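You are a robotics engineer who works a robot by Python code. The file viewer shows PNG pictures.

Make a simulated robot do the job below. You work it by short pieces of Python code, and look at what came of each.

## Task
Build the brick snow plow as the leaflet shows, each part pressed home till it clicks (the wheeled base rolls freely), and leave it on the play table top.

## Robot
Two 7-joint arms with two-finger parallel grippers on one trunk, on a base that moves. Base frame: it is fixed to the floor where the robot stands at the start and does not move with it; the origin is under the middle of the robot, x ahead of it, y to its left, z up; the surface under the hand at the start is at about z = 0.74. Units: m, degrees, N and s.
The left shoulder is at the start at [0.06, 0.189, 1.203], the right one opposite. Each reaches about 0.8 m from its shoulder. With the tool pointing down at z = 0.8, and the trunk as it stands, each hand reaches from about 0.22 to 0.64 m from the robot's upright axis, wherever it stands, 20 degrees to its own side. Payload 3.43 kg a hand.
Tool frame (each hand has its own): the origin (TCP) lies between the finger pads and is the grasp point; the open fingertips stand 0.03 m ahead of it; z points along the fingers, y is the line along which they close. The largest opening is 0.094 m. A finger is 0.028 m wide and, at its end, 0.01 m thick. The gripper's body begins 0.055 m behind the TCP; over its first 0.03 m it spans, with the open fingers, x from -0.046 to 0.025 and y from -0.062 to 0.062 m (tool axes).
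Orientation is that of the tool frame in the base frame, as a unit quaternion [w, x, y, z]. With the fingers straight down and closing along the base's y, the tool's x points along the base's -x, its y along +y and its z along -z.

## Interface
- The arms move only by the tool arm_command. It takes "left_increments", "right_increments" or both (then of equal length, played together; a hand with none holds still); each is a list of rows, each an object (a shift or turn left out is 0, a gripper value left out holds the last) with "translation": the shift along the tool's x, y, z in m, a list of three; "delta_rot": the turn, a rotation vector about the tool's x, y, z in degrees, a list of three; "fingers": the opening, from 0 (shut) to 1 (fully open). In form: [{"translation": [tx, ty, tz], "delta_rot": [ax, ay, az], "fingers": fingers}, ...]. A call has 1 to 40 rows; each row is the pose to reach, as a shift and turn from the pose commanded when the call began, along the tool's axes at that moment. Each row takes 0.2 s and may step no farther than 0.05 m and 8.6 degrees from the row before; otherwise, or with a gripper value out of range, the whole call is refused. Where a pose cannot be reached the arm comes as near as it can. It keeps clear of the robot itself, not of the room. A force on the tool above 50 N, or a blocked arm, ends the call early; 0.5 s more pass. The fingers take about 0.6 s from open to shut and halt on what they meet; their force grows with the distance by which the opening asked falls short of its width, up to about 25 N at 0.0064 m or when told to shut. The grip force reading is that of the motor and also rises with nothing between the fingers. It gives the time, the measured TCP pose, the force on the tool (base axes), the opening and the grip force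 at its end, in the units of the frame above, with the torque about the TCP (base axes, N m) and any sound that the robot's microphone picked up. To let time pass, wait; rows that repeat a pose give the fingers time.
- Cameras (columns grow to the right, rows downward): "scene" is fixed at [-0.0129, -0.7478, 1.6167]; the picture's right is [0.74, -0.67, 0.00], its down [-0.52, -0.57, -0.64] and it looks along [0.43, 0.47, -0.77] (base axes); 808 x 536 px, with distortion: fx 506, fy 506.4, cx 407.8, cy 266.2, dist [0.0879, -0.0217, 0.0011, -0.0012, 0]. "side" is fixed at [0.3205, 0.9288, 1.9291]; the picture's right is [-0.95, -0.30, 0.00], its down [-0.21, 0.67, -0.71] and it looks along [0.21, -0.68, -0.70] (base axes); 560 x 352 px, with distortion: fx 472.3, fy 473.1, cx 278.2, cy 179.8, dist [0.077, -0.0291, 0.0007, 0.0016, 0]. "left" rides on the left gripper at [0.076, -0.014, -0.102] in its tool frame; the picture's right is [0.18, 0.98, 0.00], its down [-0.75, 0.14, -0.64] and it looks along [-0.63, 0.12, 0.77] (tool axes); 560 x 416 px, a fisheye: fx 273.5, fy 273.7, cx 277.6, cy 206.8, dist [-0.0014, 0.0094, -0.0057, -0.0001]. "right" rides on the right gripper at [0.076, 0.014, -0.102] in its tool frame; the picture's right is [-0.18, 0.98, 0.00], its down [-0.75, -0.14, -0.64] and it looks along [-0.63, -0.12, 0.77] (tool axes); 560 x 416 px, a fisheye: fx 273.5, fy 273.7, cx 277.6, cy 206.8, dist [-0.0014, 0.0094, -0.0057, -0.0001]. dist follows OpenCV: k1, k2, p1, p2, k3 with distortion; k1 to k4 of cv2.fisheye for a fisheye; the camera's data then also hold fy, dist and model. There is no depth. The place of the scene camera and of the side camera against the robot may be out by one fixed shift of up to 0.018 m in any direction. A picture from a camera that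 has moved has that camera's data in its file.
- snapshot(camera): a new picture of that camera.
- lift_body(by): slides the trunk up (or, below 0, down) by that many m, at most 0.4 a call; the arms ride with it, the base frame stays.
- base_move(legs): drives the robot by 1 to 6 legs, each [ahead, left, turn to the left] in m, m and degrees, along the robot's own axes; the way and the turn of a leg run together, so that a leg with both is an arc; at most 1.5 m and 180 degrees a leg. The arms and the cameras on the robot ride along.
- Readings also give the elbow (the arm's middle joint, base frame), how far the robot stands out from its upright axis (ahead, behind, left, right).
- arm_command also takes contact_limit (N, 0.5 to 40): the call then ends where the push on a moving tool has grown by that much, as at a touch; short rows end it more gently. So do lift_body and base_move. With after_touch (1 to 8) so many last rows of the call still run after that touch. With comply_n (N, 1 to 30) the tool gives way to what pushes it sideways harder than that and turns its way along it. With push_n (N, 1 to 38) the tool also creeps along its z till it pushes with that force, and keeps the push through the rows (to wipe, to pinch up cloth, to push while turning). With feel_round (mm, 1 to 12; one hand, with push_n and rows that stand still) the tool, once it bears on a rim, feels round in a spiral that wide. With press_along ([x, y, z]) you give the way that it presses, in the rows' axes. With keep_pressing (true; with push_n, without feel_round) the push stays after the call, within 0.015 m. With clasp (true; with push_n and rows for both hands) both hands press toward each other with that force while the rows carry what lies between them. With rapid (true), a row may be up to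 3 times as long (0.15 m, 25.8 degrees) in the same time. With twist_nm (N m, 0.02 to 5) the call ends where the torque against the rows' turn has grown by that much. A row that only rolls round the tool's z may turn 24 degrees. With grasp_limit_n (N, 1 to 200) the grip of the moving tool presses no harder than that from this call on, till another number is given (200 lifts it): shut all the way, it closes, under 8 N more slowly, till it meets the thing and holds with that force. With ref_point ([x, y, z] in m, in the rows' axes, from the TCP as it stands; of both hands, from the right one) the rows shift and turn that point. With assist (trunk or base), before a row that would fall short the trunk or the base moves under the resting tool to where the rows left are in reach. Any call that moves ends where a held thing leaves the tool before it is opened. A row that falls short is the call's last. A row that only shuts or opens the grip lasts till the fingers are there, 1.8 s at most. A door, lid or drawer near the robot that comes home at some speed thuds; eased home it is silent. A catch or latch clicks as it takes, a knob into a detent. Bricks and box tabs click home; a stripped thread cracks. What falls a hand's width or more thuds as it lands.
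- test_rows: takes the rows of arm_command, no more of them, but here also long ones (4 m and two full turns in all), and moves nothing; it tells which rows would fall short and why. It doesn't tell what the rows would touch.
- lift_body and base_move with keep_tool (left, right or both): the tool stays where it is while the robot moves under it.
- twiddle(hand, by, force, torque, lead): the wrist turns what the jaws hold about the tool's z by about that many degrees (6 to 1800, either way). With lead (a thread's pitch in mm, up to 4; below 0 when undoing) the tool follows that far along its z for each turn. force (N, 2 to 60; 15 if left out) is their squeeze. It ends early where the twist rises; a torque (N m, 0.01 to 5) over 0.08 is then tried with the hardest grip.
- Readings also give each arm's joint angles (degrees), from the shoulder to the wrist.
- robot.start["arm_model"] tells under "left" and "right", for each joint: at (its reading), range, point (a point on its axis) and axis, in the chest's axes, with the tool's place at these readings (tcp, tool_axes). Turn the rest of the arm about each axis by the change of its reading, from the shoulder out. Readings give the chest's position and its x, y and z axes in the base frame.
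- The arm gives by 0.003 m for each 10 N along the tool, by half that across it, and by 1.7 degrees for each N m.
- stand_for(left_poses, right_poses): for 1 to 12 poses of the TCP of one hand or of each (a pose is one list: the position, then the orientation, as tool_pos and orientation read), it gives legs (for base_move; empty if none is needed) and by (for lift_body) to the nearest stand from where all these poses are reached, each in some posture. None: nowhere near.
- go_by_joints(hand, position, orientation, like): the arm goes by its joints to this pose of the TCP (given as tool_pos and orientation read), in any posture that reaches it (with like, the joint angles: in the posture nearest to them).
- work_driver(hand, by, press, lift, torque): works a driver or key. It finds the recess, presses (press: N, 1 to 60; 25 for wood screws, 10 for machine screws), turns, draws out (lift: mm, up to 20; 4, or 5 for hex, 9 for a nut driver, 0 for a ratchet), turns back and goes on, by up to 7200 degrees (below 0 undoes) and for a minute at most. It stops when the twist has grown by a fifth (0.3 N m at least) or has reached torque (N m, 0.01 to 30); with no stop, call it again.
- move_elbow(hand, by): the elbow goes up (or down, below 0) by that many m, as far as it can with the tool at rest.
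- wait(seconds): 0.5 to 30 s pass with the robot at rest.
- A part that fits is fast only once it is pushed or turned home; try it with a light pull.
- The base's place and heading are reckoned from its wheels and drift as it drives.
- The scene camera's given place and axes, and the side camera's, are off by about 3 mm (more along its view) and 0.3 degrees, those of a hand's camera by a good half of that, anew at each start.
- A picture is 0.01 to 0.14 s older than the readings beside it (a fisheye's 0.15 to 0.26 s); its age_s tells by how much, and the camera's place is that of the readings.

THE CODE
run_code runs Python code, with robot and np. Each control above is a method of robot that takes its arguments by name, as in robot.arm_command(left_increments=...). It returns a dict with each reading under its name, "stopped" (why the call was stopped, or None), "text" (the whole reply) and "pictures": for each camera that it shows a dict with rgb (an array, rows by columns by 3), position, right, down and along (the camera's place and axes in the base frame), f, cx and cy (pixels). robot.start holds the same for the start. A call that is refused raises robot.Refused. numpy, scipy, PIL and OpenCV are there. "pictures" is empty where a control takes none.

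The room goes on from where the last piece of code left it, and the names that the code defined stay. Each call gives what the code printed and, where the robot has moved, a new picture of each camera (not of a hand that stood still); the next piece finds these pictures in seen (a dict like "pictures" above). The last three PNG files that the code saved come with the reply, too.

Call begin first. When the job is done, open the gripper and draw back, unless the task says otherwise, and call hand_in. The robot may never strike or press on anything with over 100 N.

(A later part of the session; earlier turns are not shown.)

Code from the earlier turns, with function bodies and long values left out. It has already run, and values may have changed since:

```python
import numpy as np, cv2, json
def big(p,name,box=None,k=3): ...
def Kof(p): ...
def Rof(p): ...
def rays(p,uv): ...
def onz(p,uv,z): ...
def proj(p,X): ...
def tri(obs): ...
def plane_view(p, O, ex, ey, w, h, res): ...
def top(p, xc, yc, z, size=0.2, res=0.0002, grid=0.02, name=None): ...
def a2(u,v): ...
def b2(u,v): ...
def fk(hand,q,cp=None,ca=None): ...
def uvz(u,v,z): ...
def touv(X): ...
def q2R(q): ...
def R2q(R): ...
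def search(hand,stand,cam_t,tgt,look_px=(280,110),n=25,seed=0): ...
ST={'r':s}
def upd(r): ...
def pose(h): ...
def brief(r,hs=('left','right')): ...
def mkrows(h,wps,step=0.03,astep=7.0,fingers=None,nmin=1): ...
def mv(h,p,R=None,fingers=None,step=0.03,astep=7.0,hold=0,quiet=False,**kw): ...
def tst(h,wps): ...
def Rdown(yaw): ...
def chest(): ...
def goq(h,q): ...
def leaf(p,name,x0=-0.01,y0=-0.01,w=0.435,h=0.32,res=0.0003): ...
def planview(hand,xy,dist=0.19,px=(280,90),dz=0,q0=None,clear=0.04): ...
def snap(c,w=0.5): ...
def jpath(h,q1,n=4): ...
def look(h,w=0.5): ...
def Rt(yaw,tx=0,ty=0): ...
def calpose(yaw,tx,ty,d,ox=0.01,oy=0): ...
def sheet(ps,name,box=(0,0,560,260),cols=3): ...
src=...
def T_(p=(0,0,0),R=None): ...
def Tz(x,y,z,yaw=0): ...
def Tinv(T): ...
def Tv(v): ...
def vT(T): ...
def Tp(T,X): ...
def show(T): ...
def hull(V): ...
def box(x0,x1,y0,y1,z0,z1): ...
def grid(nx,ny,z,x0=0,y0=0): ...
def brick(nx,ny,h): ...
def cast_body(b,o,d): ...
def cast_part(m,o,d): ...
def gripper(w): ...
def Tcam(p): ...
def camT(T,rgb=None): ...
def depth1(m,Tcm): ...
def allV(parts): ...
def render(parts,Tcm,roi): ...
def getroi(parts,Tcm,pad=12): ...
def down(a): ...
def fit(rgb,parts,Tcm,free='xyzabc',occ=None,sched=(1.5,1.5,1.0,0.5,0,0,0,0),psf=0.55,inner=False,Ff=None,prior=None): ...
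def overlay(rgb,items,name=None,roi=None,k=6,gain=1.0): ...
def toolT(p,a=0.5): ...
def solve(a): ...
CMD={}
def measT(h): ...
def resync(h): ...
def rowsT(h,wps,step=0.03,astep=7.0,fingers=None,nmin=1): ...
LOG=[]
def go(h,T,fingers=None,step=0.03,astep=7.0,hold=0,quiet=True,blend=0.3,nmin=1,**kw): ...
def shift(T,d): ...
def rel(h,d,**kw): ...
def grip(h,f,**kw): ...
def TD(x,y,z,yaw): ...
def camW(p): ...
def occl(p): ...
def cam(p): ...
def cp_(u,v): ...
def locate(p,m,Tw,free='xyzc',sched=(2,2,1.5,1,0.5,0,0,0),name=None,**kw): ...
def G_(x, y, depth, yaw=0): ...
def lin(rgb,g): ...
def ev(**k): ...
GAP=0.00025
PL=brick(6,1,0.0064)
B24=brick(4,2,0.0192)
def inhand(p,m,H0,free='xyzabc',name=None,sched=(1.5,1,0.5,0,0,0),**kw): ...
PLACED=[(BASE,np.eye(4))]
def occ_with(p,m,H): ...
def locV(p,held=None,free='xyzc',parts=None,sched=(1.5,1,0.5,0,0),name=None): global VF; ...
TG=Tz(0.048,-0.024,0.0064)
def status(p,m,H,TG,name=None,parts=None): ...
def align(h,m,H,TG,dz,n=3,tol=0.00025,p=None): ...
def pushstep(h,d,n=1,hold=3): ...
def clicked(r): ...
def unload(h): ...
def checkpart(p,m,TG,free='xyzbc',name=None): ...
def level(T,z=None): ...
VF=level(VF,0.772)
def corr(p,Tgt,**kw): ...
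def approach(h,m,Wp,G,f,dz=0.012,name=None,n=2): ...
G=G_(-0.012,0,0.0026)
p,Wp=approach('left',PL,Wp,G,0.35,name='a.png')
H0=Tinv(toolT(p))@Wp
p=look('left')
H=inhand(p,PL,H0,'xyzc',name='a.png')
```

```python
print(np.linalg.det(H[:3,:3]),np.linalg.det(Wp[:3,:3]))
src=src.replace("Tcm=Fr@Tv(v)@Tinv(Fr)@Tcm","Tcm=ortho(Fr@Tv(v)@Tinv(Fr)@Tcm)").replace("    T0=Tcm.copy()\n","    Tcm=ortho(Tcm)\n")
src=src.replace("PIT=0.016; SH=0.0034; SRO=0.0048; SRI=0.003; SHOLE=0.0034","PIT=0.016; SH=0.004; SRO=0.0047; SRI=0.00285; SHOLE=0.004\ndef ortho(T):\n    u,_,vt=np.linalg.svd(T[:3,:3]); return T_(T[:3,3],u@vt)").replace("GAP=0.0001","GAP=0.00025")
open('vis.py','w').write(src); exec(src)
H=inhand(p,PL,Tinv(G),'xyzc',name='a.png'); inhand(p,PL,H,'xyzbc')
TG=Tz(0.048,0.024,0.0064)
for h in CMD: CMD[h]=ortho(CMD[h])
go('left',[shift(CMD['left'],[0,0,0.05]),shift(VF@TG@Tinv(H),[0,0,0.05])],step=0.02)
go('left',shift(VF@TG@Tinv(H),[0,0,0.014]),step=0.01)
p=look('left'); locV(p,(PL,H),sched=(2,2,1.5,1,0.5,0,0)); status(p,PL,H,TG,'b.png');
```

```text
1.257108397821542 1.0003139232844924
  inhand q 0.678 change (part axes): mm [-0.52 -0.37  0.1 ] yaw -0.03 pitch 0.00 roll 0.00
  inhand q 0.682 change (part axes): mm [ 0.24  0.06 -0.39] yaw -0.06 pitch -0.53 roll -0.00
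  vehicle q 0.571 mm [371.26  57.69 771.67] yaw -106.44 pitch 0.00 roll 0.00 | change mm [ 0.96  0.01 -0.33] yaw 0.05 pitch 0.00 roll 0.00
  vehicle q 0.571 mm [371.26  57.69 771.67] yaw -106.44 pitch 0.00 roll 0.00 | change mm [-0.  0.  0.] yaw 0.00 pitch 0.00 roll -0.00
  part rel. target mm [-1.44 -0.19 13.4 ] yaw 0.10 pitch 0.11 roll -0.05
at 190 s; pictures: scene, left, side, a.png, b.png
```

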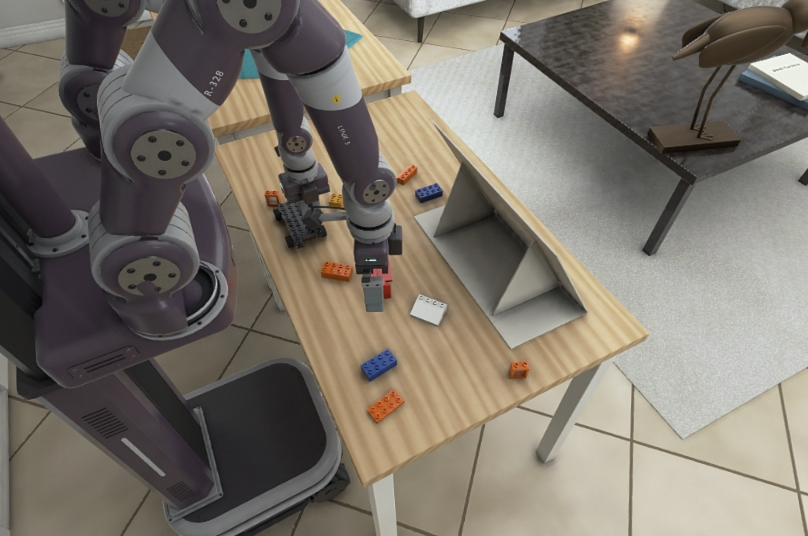

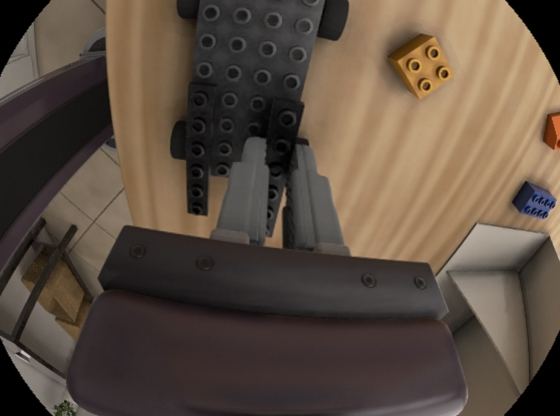

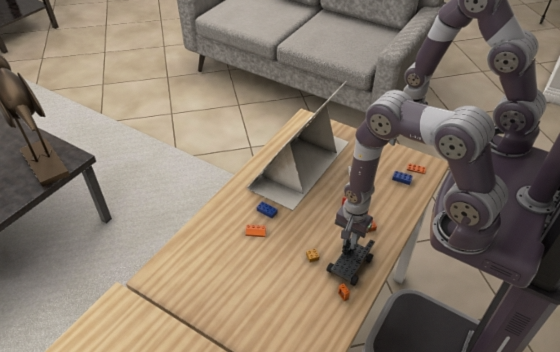

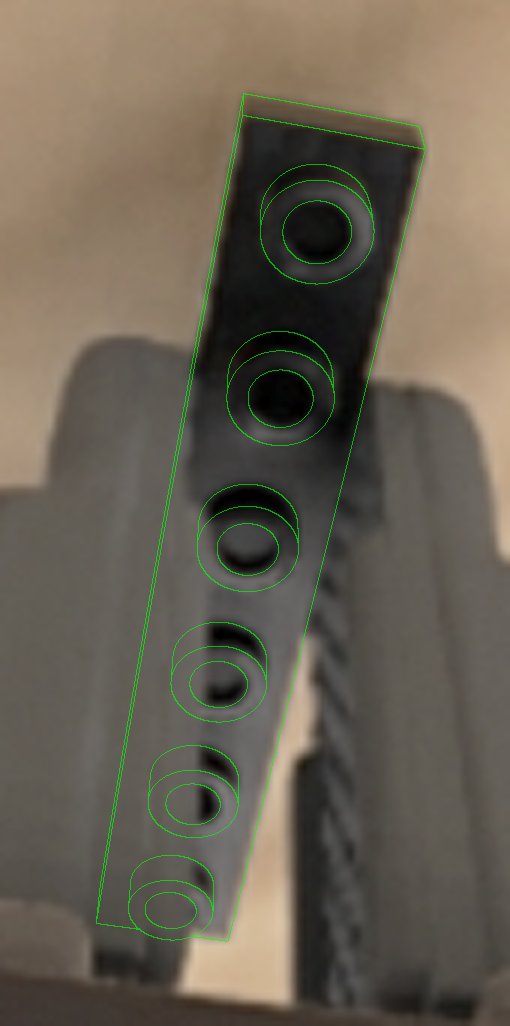

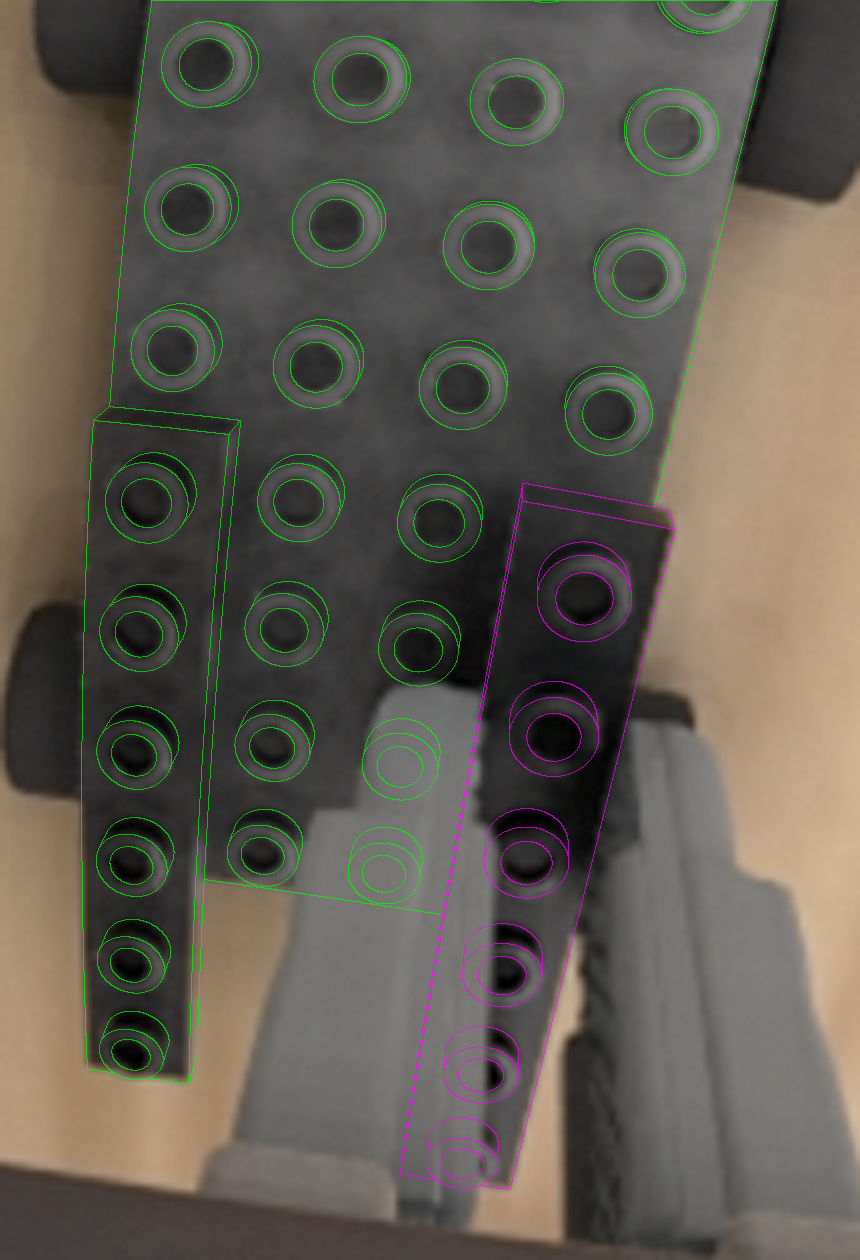

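```python
def dn(h,d,hold=3,axis=None):
    T=shift(CMD[h],[0,0,-d]); rows=rowsT(h,[T],0.001); rows+=[rows[-1]]*hold
    r=upd(robot.arm_command(**{h+'_increments':rows})); LOG.append(r['text']); CMD[h]=T
    ex=[l for l in r['text'].split('\n') if l.startswith('heard')]
    print('   z',r[h+'_tool_pos'],'F',r[h+'_contact_force'],'T',r[h+'_wrist_torque'],'w',r[h+'_gripper_width'],ex or '',r['stopped'] or '')
    if r['stopped']: resync(h)
    return r
def press(h,fmax=24,n=18,d=0.001):
    for i in range(n):
        r=dn(h,d)
        if clicked(r): return True
        if r[h+'_contact_force'][2]>fmax or r['stopped']: break
    return False
def align(h,m,H,TG,dz,n=3,tol=0.0005,p=None):
    for i in range(n+1):
        if p is None: p=look(h)
        E=status(p,m,H,TG); v=vT(E)
        if i==n or (np.abs(v[:2]).max()<tol and abs(v[2]-dz)<0.0012 and abs(np.degrees(v[5]))<0.4): return p
        Tg=shift(VF@TG@Tinv(H),[0,0,dz]); A=toolT(p)
        if abs(v[2]-dz)<0.002: Tg=A@Tv(0.6*vT(Tinv(A)@Tg))
        corr(p,Tg); p=None
def follow(p,m,H,TG,name=None):
    global VF
    VF=level(toolT(p)@H@Tinv(TG),VF[2,3]); return status(p,m,H,TG,name)
p=align('left',PL,H,TG,0.0058,p=p)
press('left',fmax=3,n=5)
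p=look('left'); E=status(p,PL,H,TG)
if np.abs(E[:2,3]).max()<0.0008:
    print('click',press('left'))
    p=look('left'); follow(p,PL,H,TG,'a.png')
```

```text
vehicle q 0.571 mm [371.26  57.69 771.67] yaw -106.44 pitch -0.00 roll -0.00 | change mm [-0.  0.  0.] yaw 0.00 pitch 0.00 roll -0.00
  part rel. target mm [-1.44 -0.19 13.39] yaw 0.10 pitch 0.11 roll -0.05
  corr (tool) mm [-1.4   0.2   7.61] deg [-0.  -0.   0.1]
  vehicle q 0.564 mm [371.47  56.99 771.21] yaw -106.44 pitch 0.00 roll -0.00 | change mm [ 0.61  0.4  -0.46] yaw 0.00 pitch 0.00 roll -0.00
  part rel. target mm [-1.6 -0.   5.6] yaw 0.11 pitch 0.10 roll -0.07
  corr (tool) mm [-0.93 -0.01 -0.11] deg [-0.   -0.    0.06]
  vehicle q 0.469 mm [370.28  58.14 771.61] yaw -106.37 pitch 0.00 roll 0.00 | change mm [-0.76 -1.47  0.4 ] yaw 0.06 pitch 0.00 roll 0.00
  part rel. target mm [0.33 0.55 5.58] yaw 0.05 pitch 0.15 roll -0.07
  corr (tool) mm [ 0.24 -0.34 -0.11] deg [-0.   -0.    0.03]
  vehicle q 0.581 mm [370.35  57.99 771.35] yaw -106.41 pitch 0.00 roll -0.00 | change mm [ 0.12  0.11 -0.27] yaw -0.04 pitch 0.00 roll 0.00
  part rel. target mm [0.19 0.46 5.84] yaw 0.09 pitch 0.15 roll -0.08
   z [0.3836, 0.0157, 0.8113] F [-0.3, 0.2, 0.1] T [0.0, 0.0, 0.01] w 0.015  
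   z [0.3849, 0.0157, 0.8101] F [0.6, 0.1, 0.0] T [-0.01, 0.0, 0.04] w 0.015  
   z [0.3849, 0.0157, 0.8101] F [0.3, 0.0, -0.2] T [0.02, -0.02, 0.01] w 0.015  
   z [0.3849, 0.0159, 0.8101] F [-0.7, 1.1, 3.1] T [-0.03, -0.02, -0.02] w 0.015  
  vehicle q 0.585 mm [371.05  57.55 771.72] yaw -106.38 pitch 0.00 roll 0.00 | change mm [0.23 0.8  0.38] yaw 0.02 pitch 0.00 roll 0.00
  part rel. target mm [0.12 0.55 4.03] yaw 0.10 pitch 0.05 roll -0.06
   z [0.3835, 0.015, 0.81] F [0.8, -0.1, 5.0] T [0.03, 0.0, -0.03] w 0.015  
   z [0.3835, 0.015, 0.81] F [-0.2, 0.0, 8.7] T [0.0, 0.08, 0.01] w 0.015  
   z [0.3834, 0.0148, 0.8099] F [0.3, 0.3, 14.1] T [-0.05, 0.12, -0.02] w 0.015  
   z [0.3835, 0.015, 0.8097] F [0.8, -1.2, 16.3] T [-0.04, 0.1, -0.01] w 0.015  
   z [0.384, 0.0155, 0.8093] F [0.6, 0.0, 17.3] T [-0.03, 0.12, 0.0] w 0.015  
   z [0.3841, 0.015, 0.8089] F [-0.2, -0.2, 20.5] T [-0.09, 0.16, 0.02] w 0.015  
   z [0.3842, 0.0155, 0.806] F [-0.9, -0.3, 15.4] T [0.16, 0.27, -0.01] w 0.015  
   z [0.3839, 0.015, 0.8052] F [0.2, 0.7, 17.5] T [0.04, 0.24, -0.05] w 0.015  
   z [0.3837, 0.0133, 0.8059] F [0.5, -0.7, 20.1] T [0.1, 0.25, -0.03] w 0.015  
   z [0.3844, 0.0138, 0.8058] F [-0.4, 0.1, 23.8] T [0.07, 0.31, -0.09] w 0.015  
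   z [0.3846, 0.0142, 0.8058] F [0.1, -0.6, 24.8] T [0.2, 0.34, 0.01] w 0.015  
click False
  vehicle q 0.599 mm [370.71  56.39 771.65] yaw -106.45 pitch 0.00 roll 0.00 | change mm [-0.1   0.02 -0.07] yaw -0.04 pitch 0.00 roll 0.00
  part rel. target mm [0.11 0.07 0.43] yaw 0.04 pitch 0.23 roll -0.51
at 211 s; pictures: scene, left, side, a.png
```

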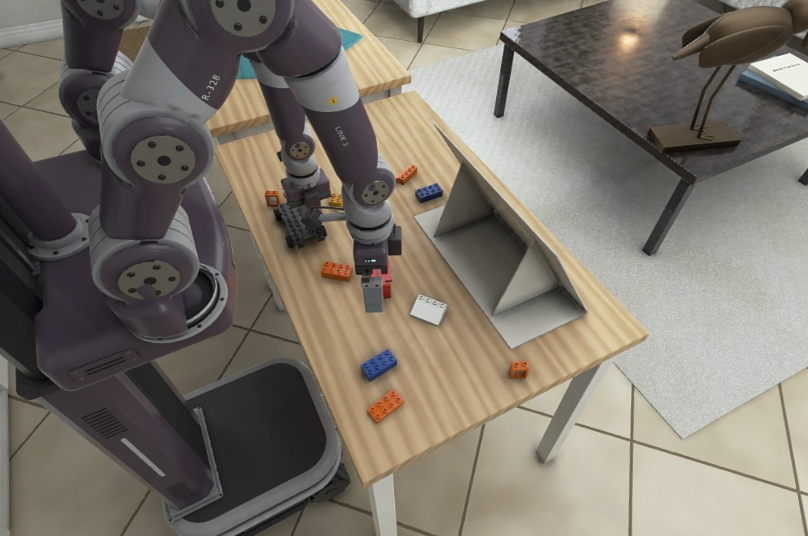

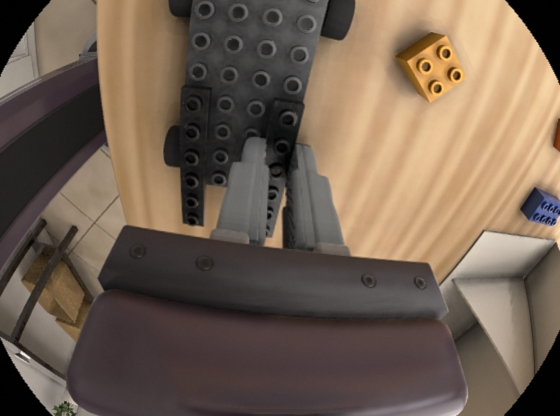

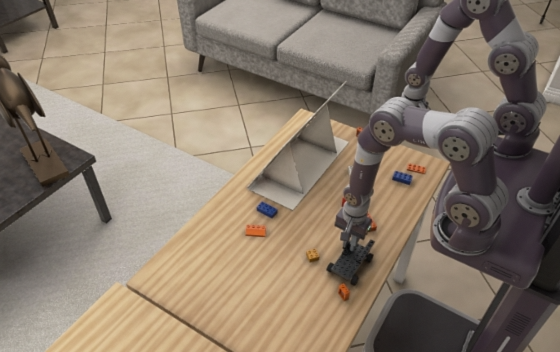

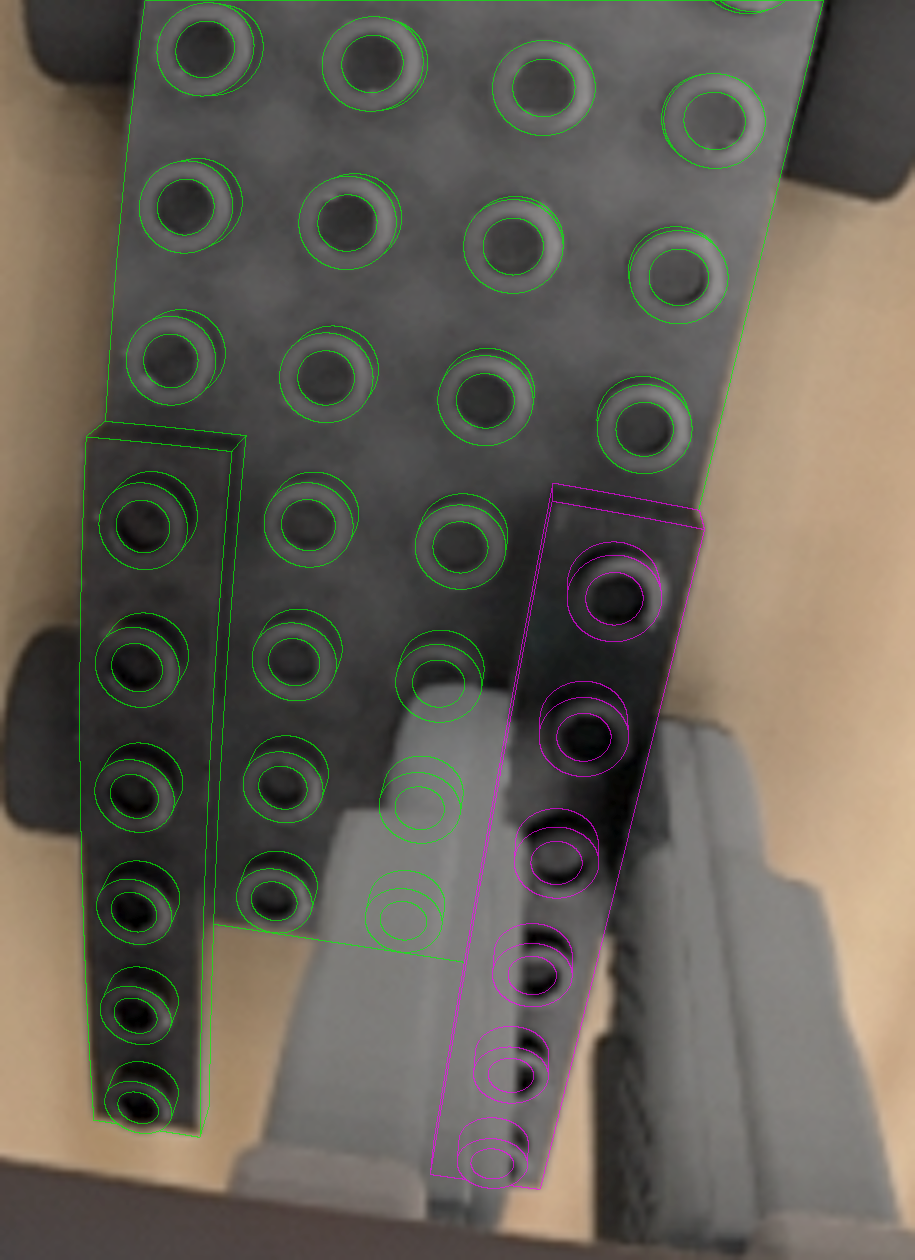

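```python
def unload(h):
    for i in range(5):
        f=upd(robot.wait(seconds=0.5))[h+'_contact_force'][2]
        if f<3: break
        dn(h,-(f-1.0)*0.00036,hold=1)
    print('unloaded',f)
unload('left')
grip('left',0.30)
rel('left',[0,0,0.025],step=0.01)
grip('left',0)
p=look('left'); locV(p,sched=(2,1.5,1,0.5,0,0))
Tpress=VF@TG@G_(-0.016,0,-0.004-0.003)
corr(p,Tpress)
print('click',press('left',fmax=22))
p=look('left')
```

```text
z [0.3832, 0.0162, 0.8074] F [0.2, -0.3, -0.1] T [-0.04, -0.02, 0.0] w 0.015  
unloaded -0.6
  vehicle q 0.498 mm [370.76  57.95 771.76] yaw -106.68 pitch 0.00 roll 0.00 | change mm [-1.51 -0.39  0.11] yaw -0.23 pitch 0.00 roll 0.00
  corr (tool) mm [ 5.4  -0.24 17.56] deg [-0.   -0.    0.07]
   z [0.3882, 0.0205, 0.8138] F [-0.9, 0.1, 5.6] T [-0.04, 0.03, -0.03] w 0.0001  
   z [0.3859, 0.021, 0.8124] F [0.3, -0.2, 7.5] T [0.01, -0.02, 0.01] w 0.0001  
   z [0.386, 0.0211, 0.8124] F [-1.8, 0.6, 8.2] T [0.01, 0.03, 0.02] w 0.0001  
   z [0.386, 0.0212, 0.8119] F [-2.1, 0.4, 10.3] T [-0.01, 0.02, 0.01] w 0.0001  
   z [0.3863, 0.0196, 0.8134] F [-0.3, 0.4, 11.5] T [0.01, 0.01, 0.0] w 0.0001 ['heard: click'] 
click True
at 224 s; pictures: scene, left, side
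```

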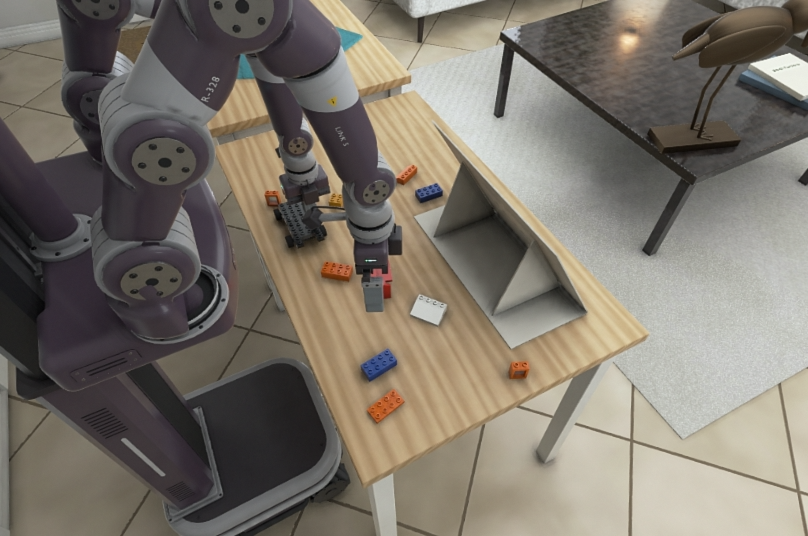

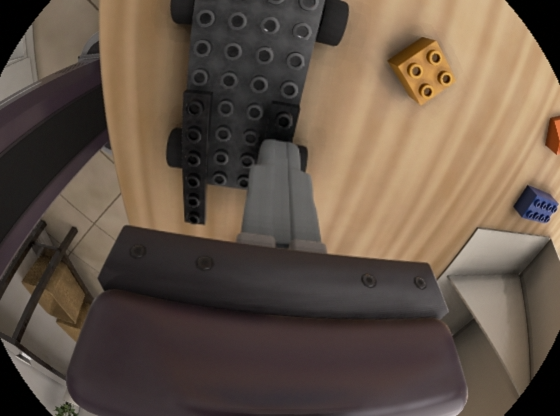

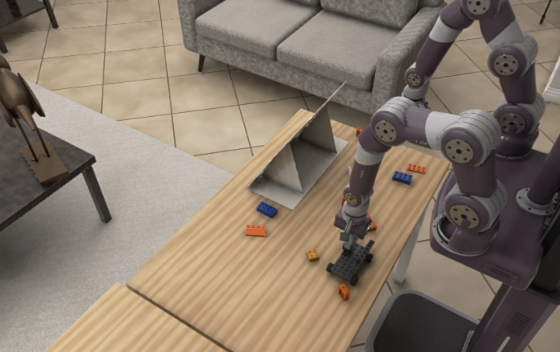

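```python
dn('left',0.001); dn('left',0.001)
rel('left',[0,0,0.02],step=0.005); rel('left',[0,0,0.03],fingers=1,hold=2)
PLACED.append((PL,TG))
p=look('left'); locV(p,sched=(2,1.5,1,0.5,0,0),name='a.png')
for m,T in PLACED[1:]: checkpart(p,m,T,'xyzc')
def tstT(h,wps):
    r=robot.test_rows(**{h+'_increments':rowsT(h,wps,0.1,20)}); print(r['text']); return r
go('left',[shift(CMD['left'],[0,0,0.05]),T_([0.60,0.06,0.87],Rt(-105,0,0))])
p=look('left'); big(p,'b.png',(100,0,560,280),3); top(cam(p),0.68,-0.03,0.759,(0.24,0.28),0.0003,0.02,'c.png')
tstT('left',[T_([0.68,-0.05,0.85],Rt(-105,0,-20)),T_([0.675,-0.065,0.775],Rt(-105,0,-20))]);
```

```text
z [0.3863, 0.0196, 0.8134] F [-1.6, 0.3, 13.6] T [0.02, 0.04, 0.0] w 0.0001  
   z [0.3864, 0.0199, 0.8133] F [-0.8, 0.2, 16.4] T [0.01, 0.03, 0.01] w 0.0001  
  vehicle q 0.565 mm [371.48  59.54 770.47] yaw -106.78 pitch 0.00 roll -0.00 | change mm [-1.73  0.24 -1.29] yaw -0.10 pitch -0.00 roll -0.00
  part vs. plan q 0.703 mm [ 0.33 -0.03 -0.53] yaw 0.07 pitch 0.00 roll -0.00
  part vs. plan q 0.727 mm [ 0.1   0.09 -0.27] yaw 0.01 pitch 0.00 roll -0.00
left hand would fall short: row 2, 3 (row 2: joint 6 at its end (1 is at the shoulder); short by 0.03 m and 4.0 degrees; the last pose is in reach with the trunk moved by -0.05 m; with assist the robot looks for a place from which the rows are in reach)
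at 233 s; pictures: scene, left, side, a.png, b.png, c.png
```

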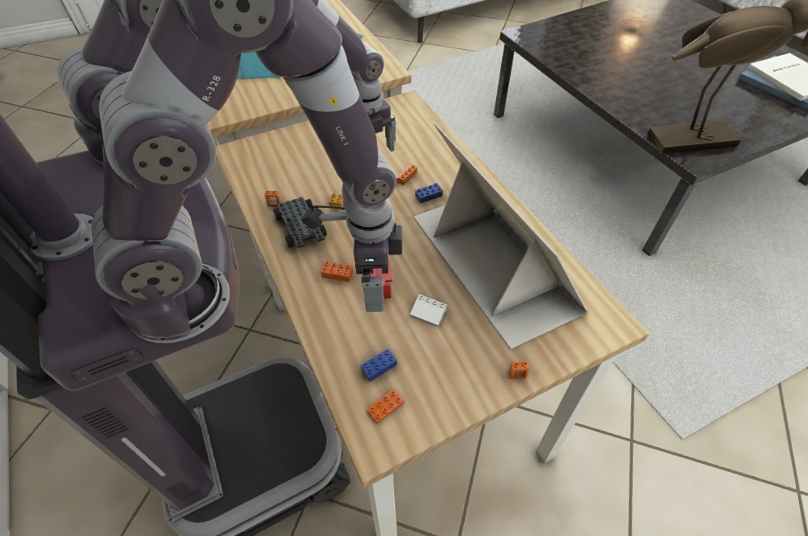

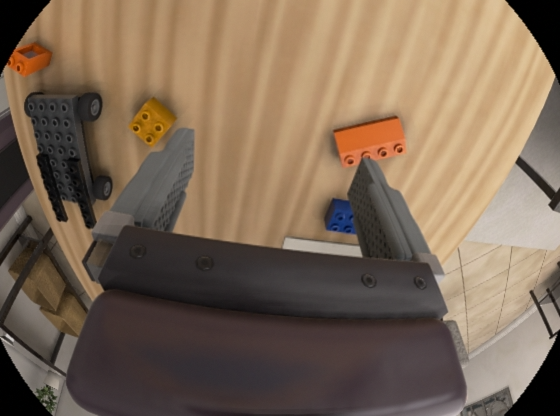

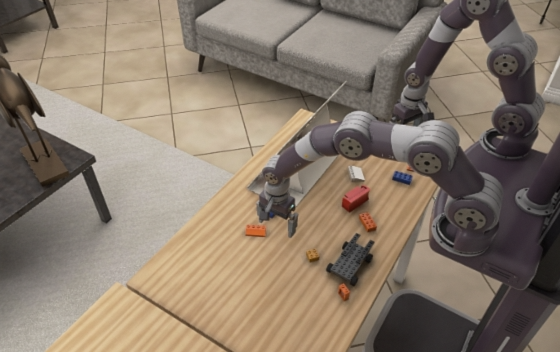

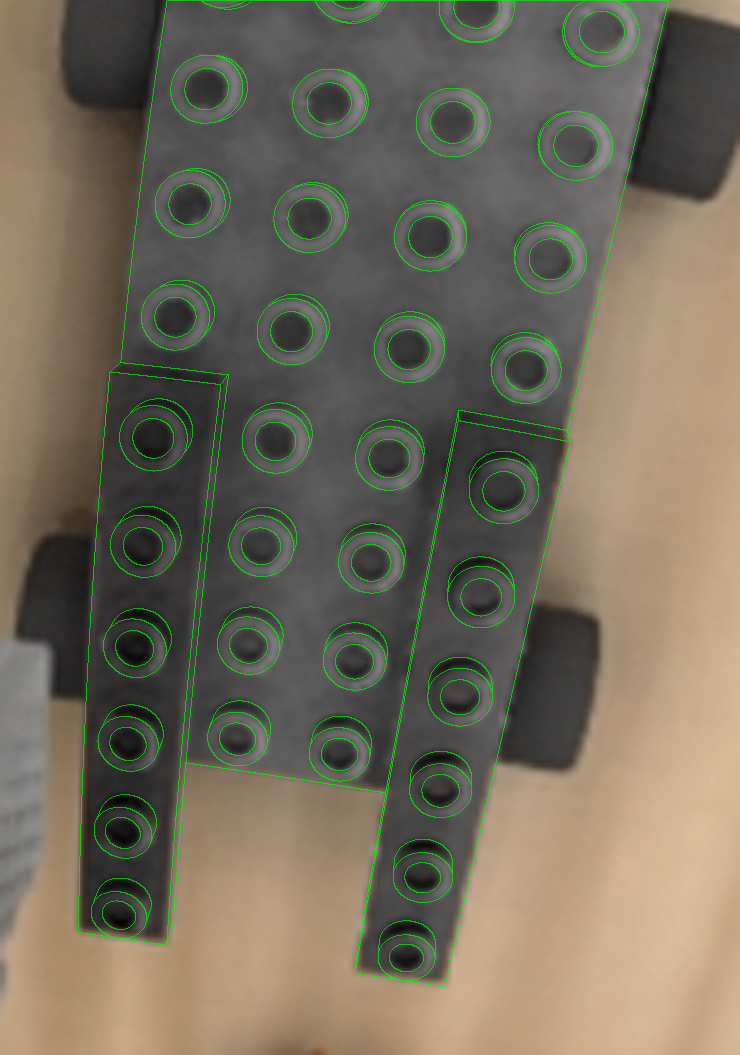

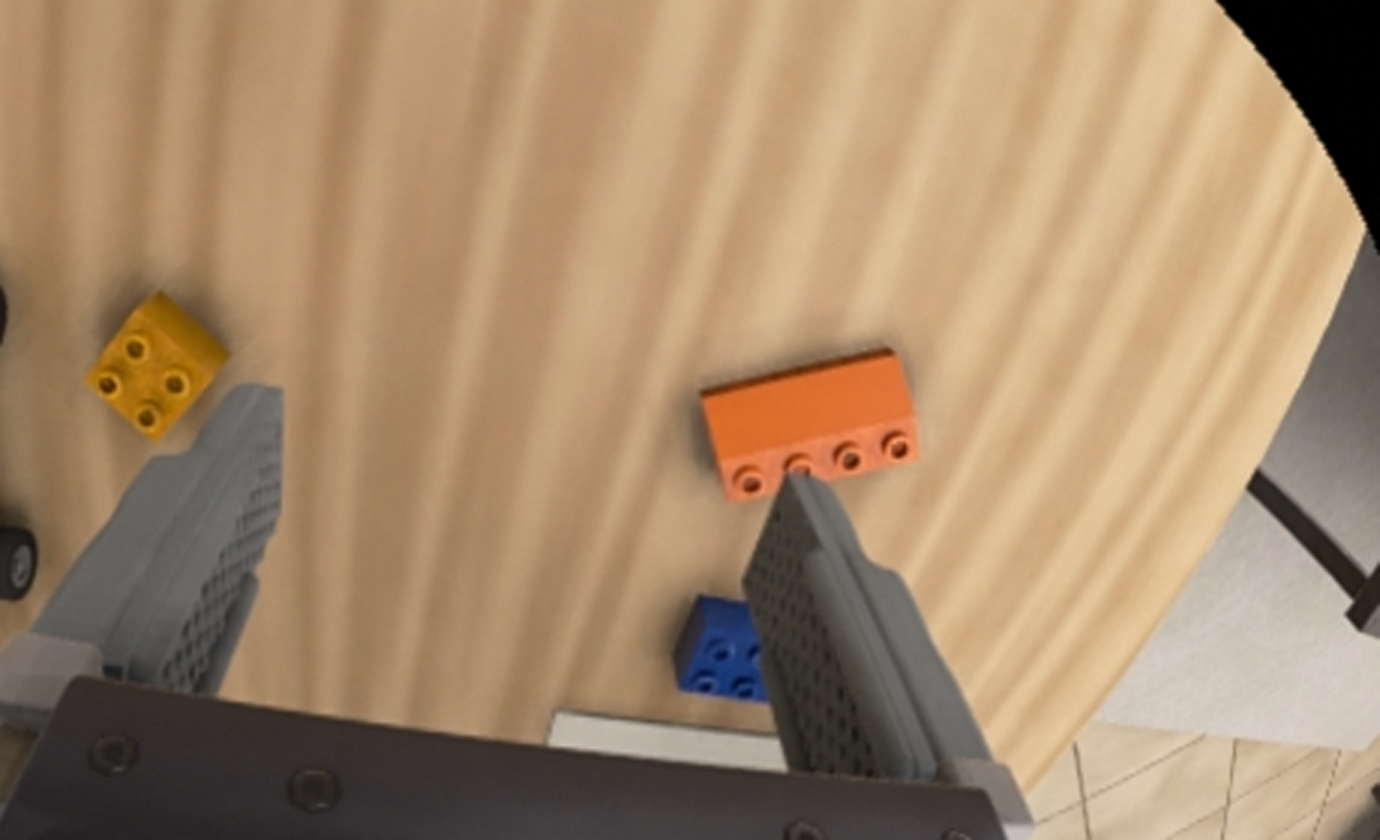

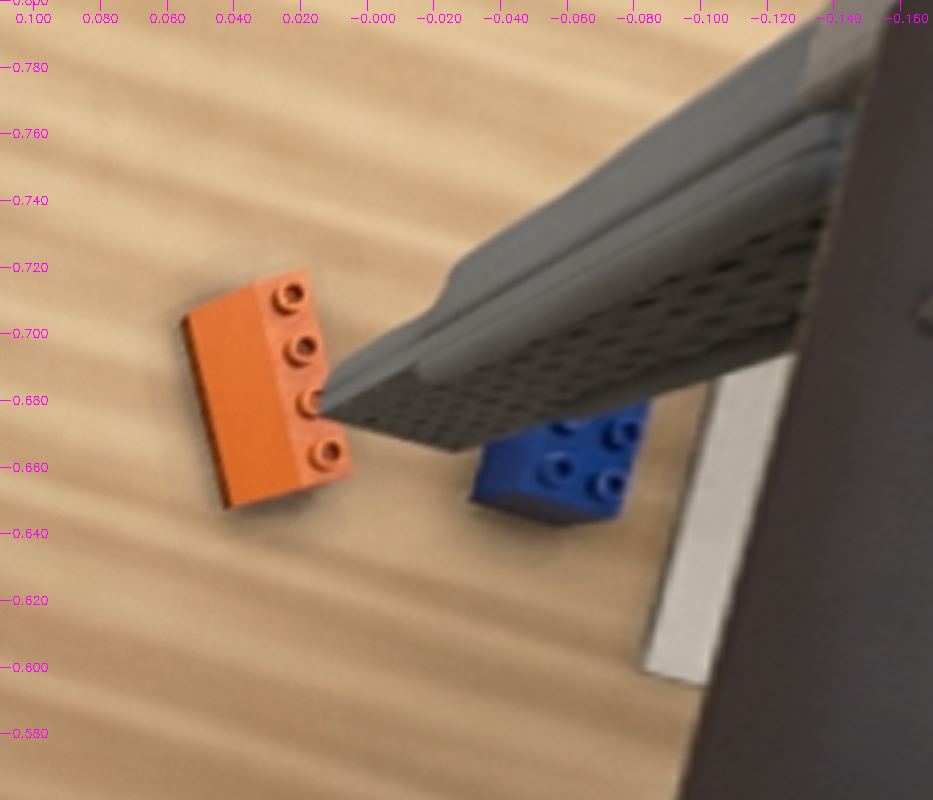

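```python
VF=level(VF,0.772)
r=upd(robot.lift_body(by=-0.08,keep_tool='both')); brief(r); resync('left'); resync('right')
tstT('left',[T_([0.685,-0.035,0.83],Rt(-107,0,-20)),T_([0.677,-0.068,0.775],Rt(-107,0,-20))]);
print(Rt(-107,0,-20)[:,2],ST['r']['left_joint angles'])
```

```text
t 234.5 stopped None
  left [0.6022, 0.0599, 0.8675] [0.0, 0.793, 0.609, 0.0] F [-0.1, 0.2, 0.6] T [-0.01, 0.01, -0.01] w 0.0936 g 0.0
  right [0.2986, -0.3312, 0.9821] [-0.001, 0.344, 0.939, 0.0] F [0.3, 0.2, 0.6] T [0.01, 0.0, 0.02] w 0.0939 g 0.0
left hand would fall short: row 2, 3 (row 2: joint 6 at its end (1 is at the shoulder); short by 0.05 m and 8.0 degrees; another posture of the arm reaches the last pose; with assist the robot looks for a place from which the rows are in reach)
[-0.1    -0.3271 -0.9397] [7.7, 34.4, 40.3, 57.8, 0.0, 47.4, -97.7]
at 234 s; pictures: scene, side
```

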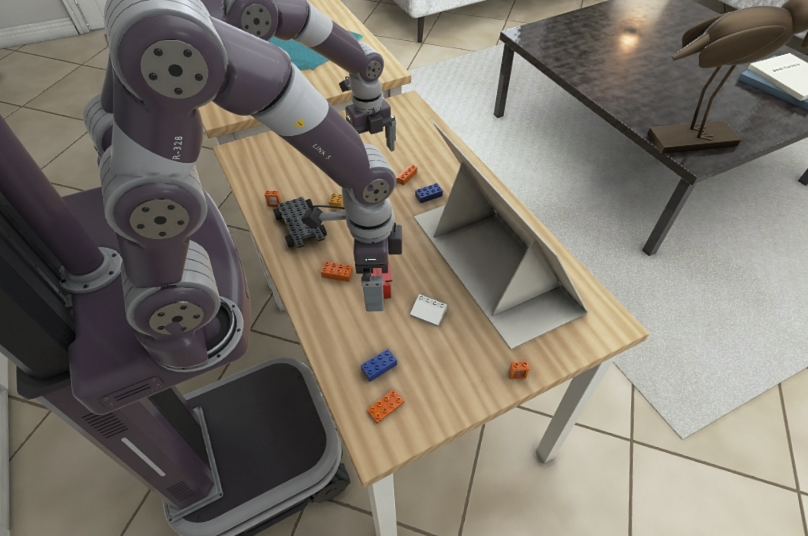

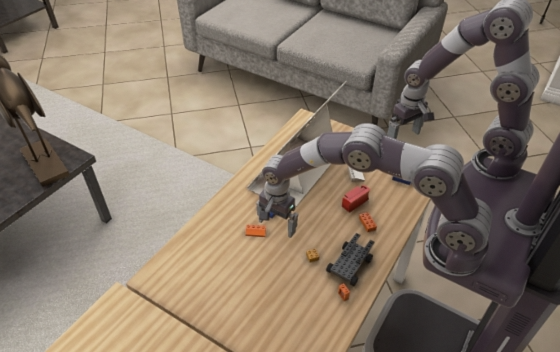

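```python
r=upd(robot.lift_body(by=0.10,keep_tool='left')); brief(r,[])
r=upd(robot.base_move(legs=[[0.09,0,0]],keep_tool='left')); brief(r); resync('left'); resync('right')
print(r['robot x, y, heading'],r['chest position'])
tstT('left',[T_([0.685,-0.035,0.83],Rt(-107,0,-20)),T_([0.677,-0.068,0.775],Rt(-107,0,-20))]);
go('left',T_([0.69,-0.02,0.835],Rt(-107,0,-20)),step=0.015)
p=look('left'); top(cam(p),0.68,-0.03,0.759,(0.2,0.24),0.0003,0.02,'a.png')
Wb=locate(p,B24,Tz(0.677,-0.068,0.7592,-17),name='b.png',sched=(3,3,2,1.5,1,0.5,0,0))
print(ST['r']['left_joint angles'])
```

```text
t 236.7 stopped None
t 239.5 stopped None
  left [0.601, 0.0616, 0.8669] [-0.001, 0.792, 0.61, 0.0] F [-1.0, -1.6, -0.4] T [0.01, 0.01, 0.02] w 0.0936 g 0.1
  right [0.3866, -0.3533, 1.0799] [-0.002, 0.344, 0.939, 0.0] F [-0.7, -1.3, 0.2] T [-0.01, 0.01, 0.0] w 0.0939 g 0.0
[0.1101, -0.0708, -14.7] [0.1107, -0.0704, 1.1891]
every row is in reach
  fit q 0.836 mm [677.26 -69.63 757.52] yaw -16.13 pitch 0.00 roll -0.00 | moved 2.4
[9.1, 61.0, 36.8, 40.9, 26.8, 48.6, -120.5]
at 242 s; pictures: scene, right, left, side, a.png, b.png
```

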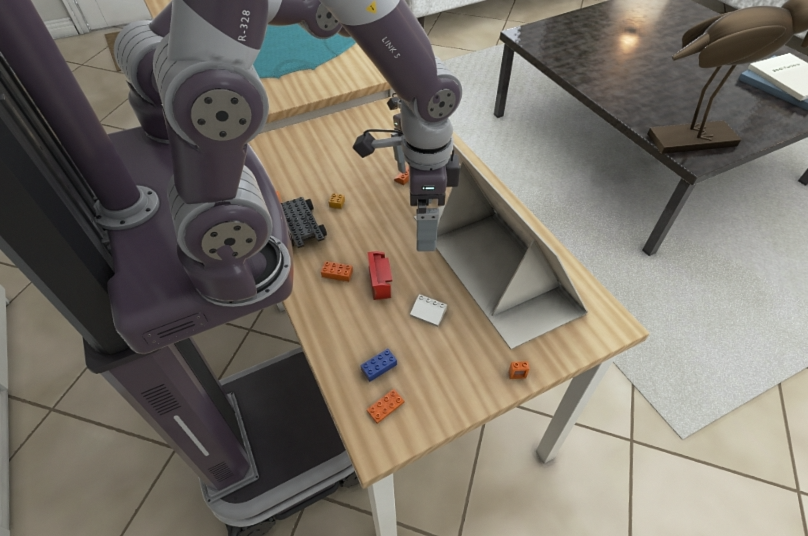

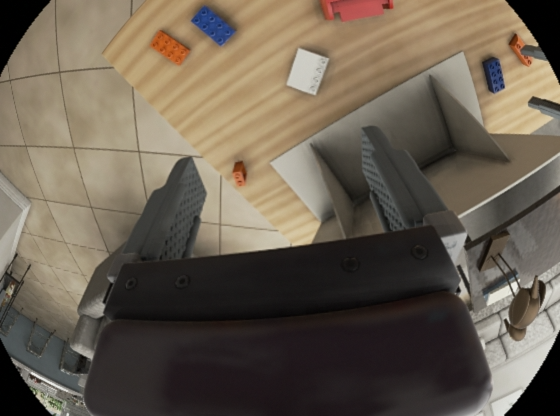

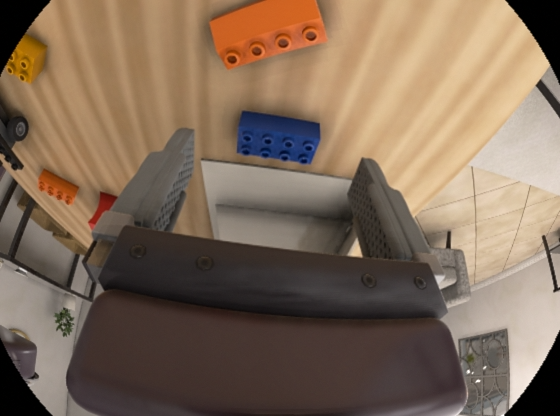

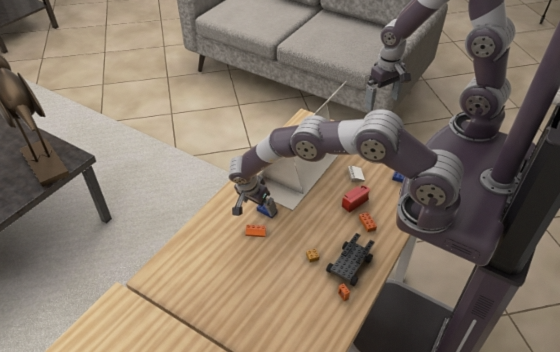

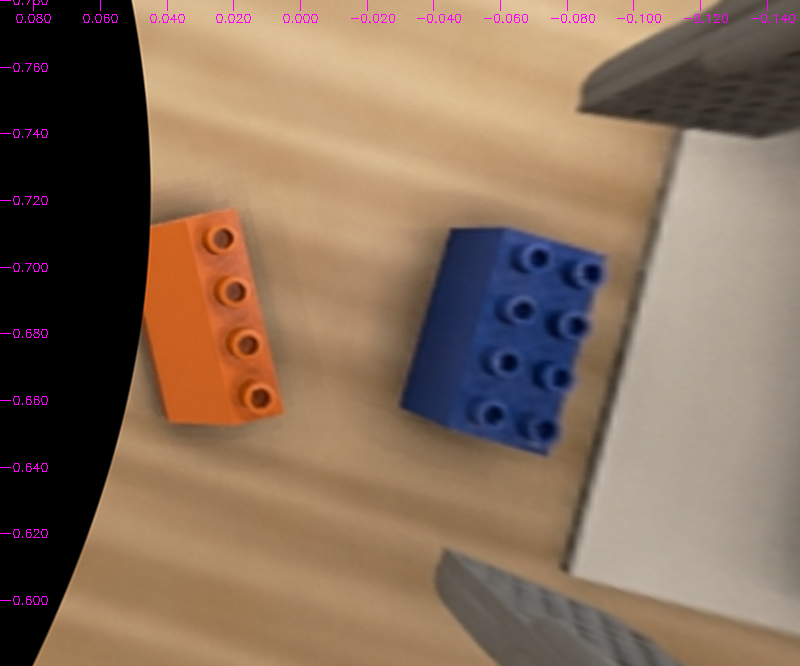

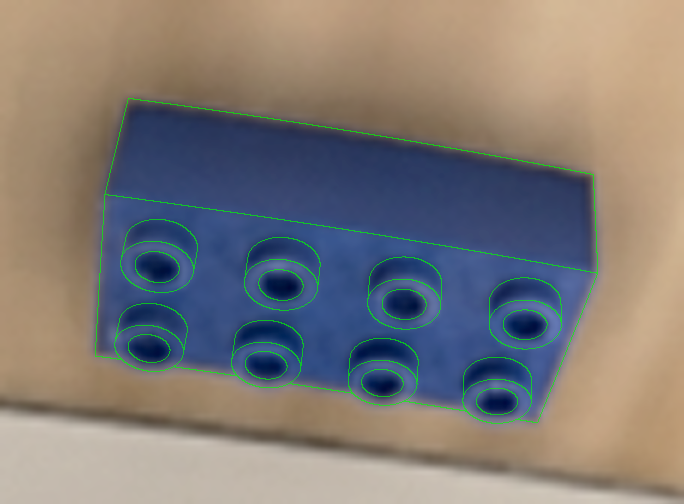

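```python
def Gt(x,y,depth,yaw,ty): return T_((x,y,-depth),Rt(yaw,0,ty))@T_((0,0,-0.03))
Wb=level(Wb,0.7585)
G=Gt(0,0.0,0.010,-90,-20)
go('left',Wb@G@T_((0,0,-0.025)),step=0.01,contact_limit=6)
p=look('left'); Wb=locate(p,B24,Wb)
corr(p,Wb@G,contact_limit=6)
p=look('left'); Wb=locate(p,B24,Wb); print(show(Tinv(Wb@G)@toolT(p)))
grip('left',0,quiet=False)
go('left',CMD['left']@T_((0,0,-0.04)),step=0.01,quiet=False)
p=look('left'); H=inhand(p,B24,Tinv(G),'xyzabc',name='a.png')
```

```text
fit q 0.815 mm [677.58 -69.73 758.86] yaw -16.00 pitch 0.00 roll -0.00 | moved 0.5
  corr (tool) mm [ 1.63  0.78 24.81] deg [ 0.   -0.   -0.09]
  fit q 0.753 mm [677.32 -69.41 758.84] yaw -16.12 pitch -0.00 roll 0.00 | moved 0.4
mm [1.09 0.08 0.14] yaw 0.05 pitch 0.08 roll -0.16
t 248.4 stopped None
  left [0.6809, -0.0591, 0.777] [0.104, 0.787, 0.592, -0.138] F [-0.5, 0.0, 0.7] T [-0.01, -0.03, 0.02] w 0.063 g 25.2
  > left joints allow a turn about the tool's z of: [60.0, -290.0]
t 249.6 stopped None
  left [0.6872, -0.0448, 0.8146] [0.104, 0.787, 0.592, -0.138] F [0.4, -0.3, -0.3] T [0.01, 0.01, 0.03] w 0.063 g 24.9
  > left joints allow a turn about the tool's z of: [60.0, -290.0]
  inhand q 0.794 change (part axes): mm [-0.15 -1.31  0.38] yaw -0.00 pitch 0.13 roll 0.03
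at 250 s; pictures: scene, left, side, a.png
```

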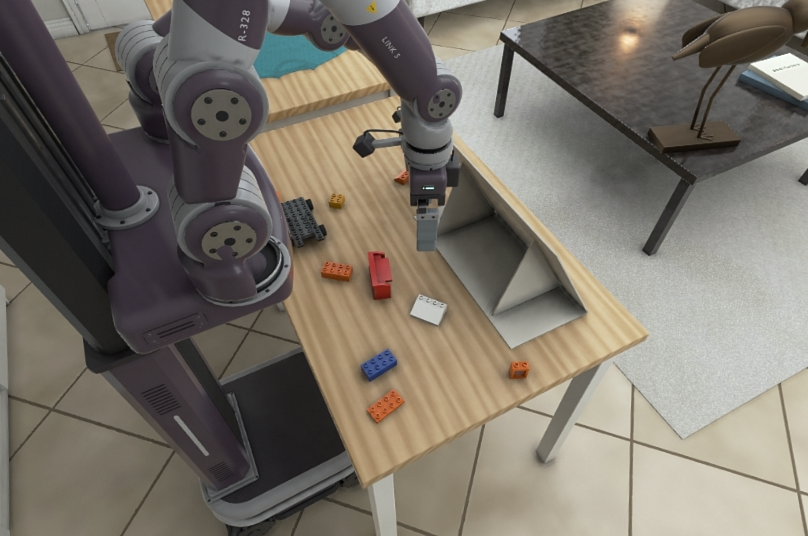

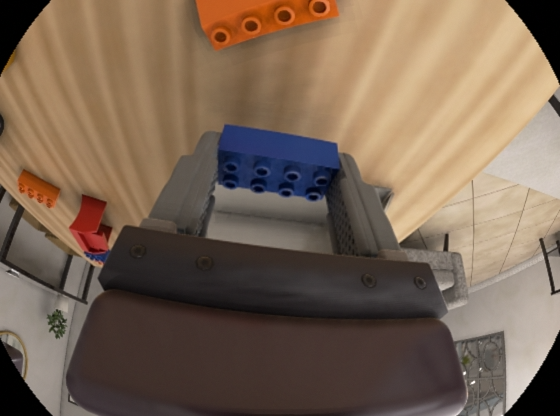

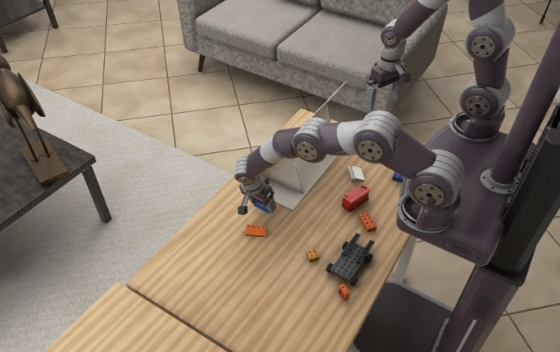

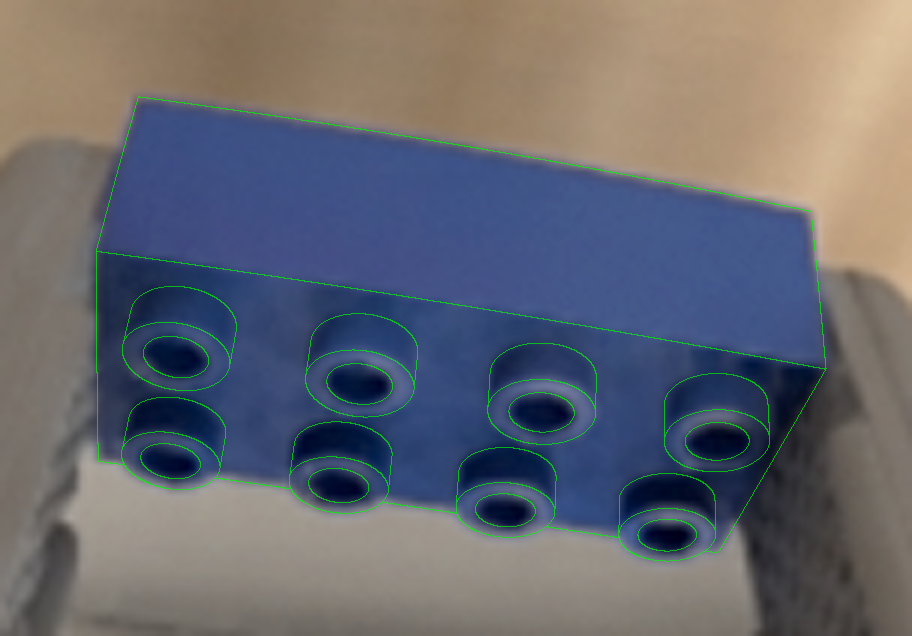

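```python
def setdown(h,H,W,f,up=0.05):
    go(h,[shift(W@Tinv(H),[0,0,up]),shift(W@Tinv(H),[0,0,0.006])],step=0.02)
    r=rel(h,[0,0,-0.010],step=0.001,contact_limit=3.0)
    grip(h,f); rel(h,[0,0,0.05],step=0.015)
WblueA=Tz(0.53,0.17,0.7592,-16)
go('left',shift(CMD['left'],[0,0.03,0.03]))
setdown('left',H,WblueA,1.0)
def slope(nx,ny,lip=0.0034,h=0.0192):
    x0=-nx*PIT/2+GAP; x1=nx*PIT/2-GAP; xs=-nx*PIT/2+PIT; y=ny*PIT/2-GAP
    return dict(bodies=[hull([[x,s*y,z] for s in(-1,1) for x,z in[(x0,0),(xs,0),(x1,-h+lip),(x1,-h),(x0,-h)]])],studs=grid(1,ny,0,x0=-nx*PIT/2+PIT/2),h=h)
SL=slope(2,4); WS=slope(3,4)
go('left',[TD(0.62,0.10,0.85,-85),TD(0.68,0.04,0.83,-80)])
p=look('left'); Ws=locate(p,SL,Tz(0.684,0.024,0.7592,102),name='a.png',sched=(3,3,2,1.5,1,0.5,0,0))
for lip in (0.002,0.003,0.004,0.005): locate(p,slope(2,4,lip),Ws,sched=(0,0,0))
print(ST['r']['left_joint angles'])
```

```text
t 257.0 stopped stopped in row 9 (left hand): the force on the tool changed by as much as was asked; the commanded pose now lies on the row's line, as far along as the tool got
  left [0.5326, 0.1803, 0.7764] [0.107, 0.787, 0.592, -0.139] F [-0.5, -0.4, -0.1] T [0.01, 0.05, 0.0] w 0.063 g 24.7
  > left joints allow a turn about the tool's z of: [20.0, -340.0]
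  > stopped in row 9 (left hand): the force on the tool changed by as much as was asked; the commanded pose now lies on the row's line, as far along as the tool got
  fit q 0.775 mm [684.09  25.89 758.09] yaw 103.24 pitch 0.00 roll 0.00 | moved 2.2
  fit q 0.732 mm [684.03  26.11 758.45] yaw 103.25 pitch 0.00 roll 0.00 | moved 0.4
  fit q 0.76 mm [684.07  25.97 758.22] yaw 103.24 pitch 0.00 roll -0.00 | moved 0.1
  fit q 0.797 mm [684.11  25.84 758.01] yaw 103.24 pitch 0.00 roll -0.00 | moved 0.1
  fit q 0.835 mm [684.13  25.79 757.92] yaw 103.23 pitch 0.00 roll -0.00 | moved 0.2
[7.8, 53.7, 39.6, 52.6, 0.0, 34.1, -72.9]
at 262 s; pictures: scene, left, side, a.png
```

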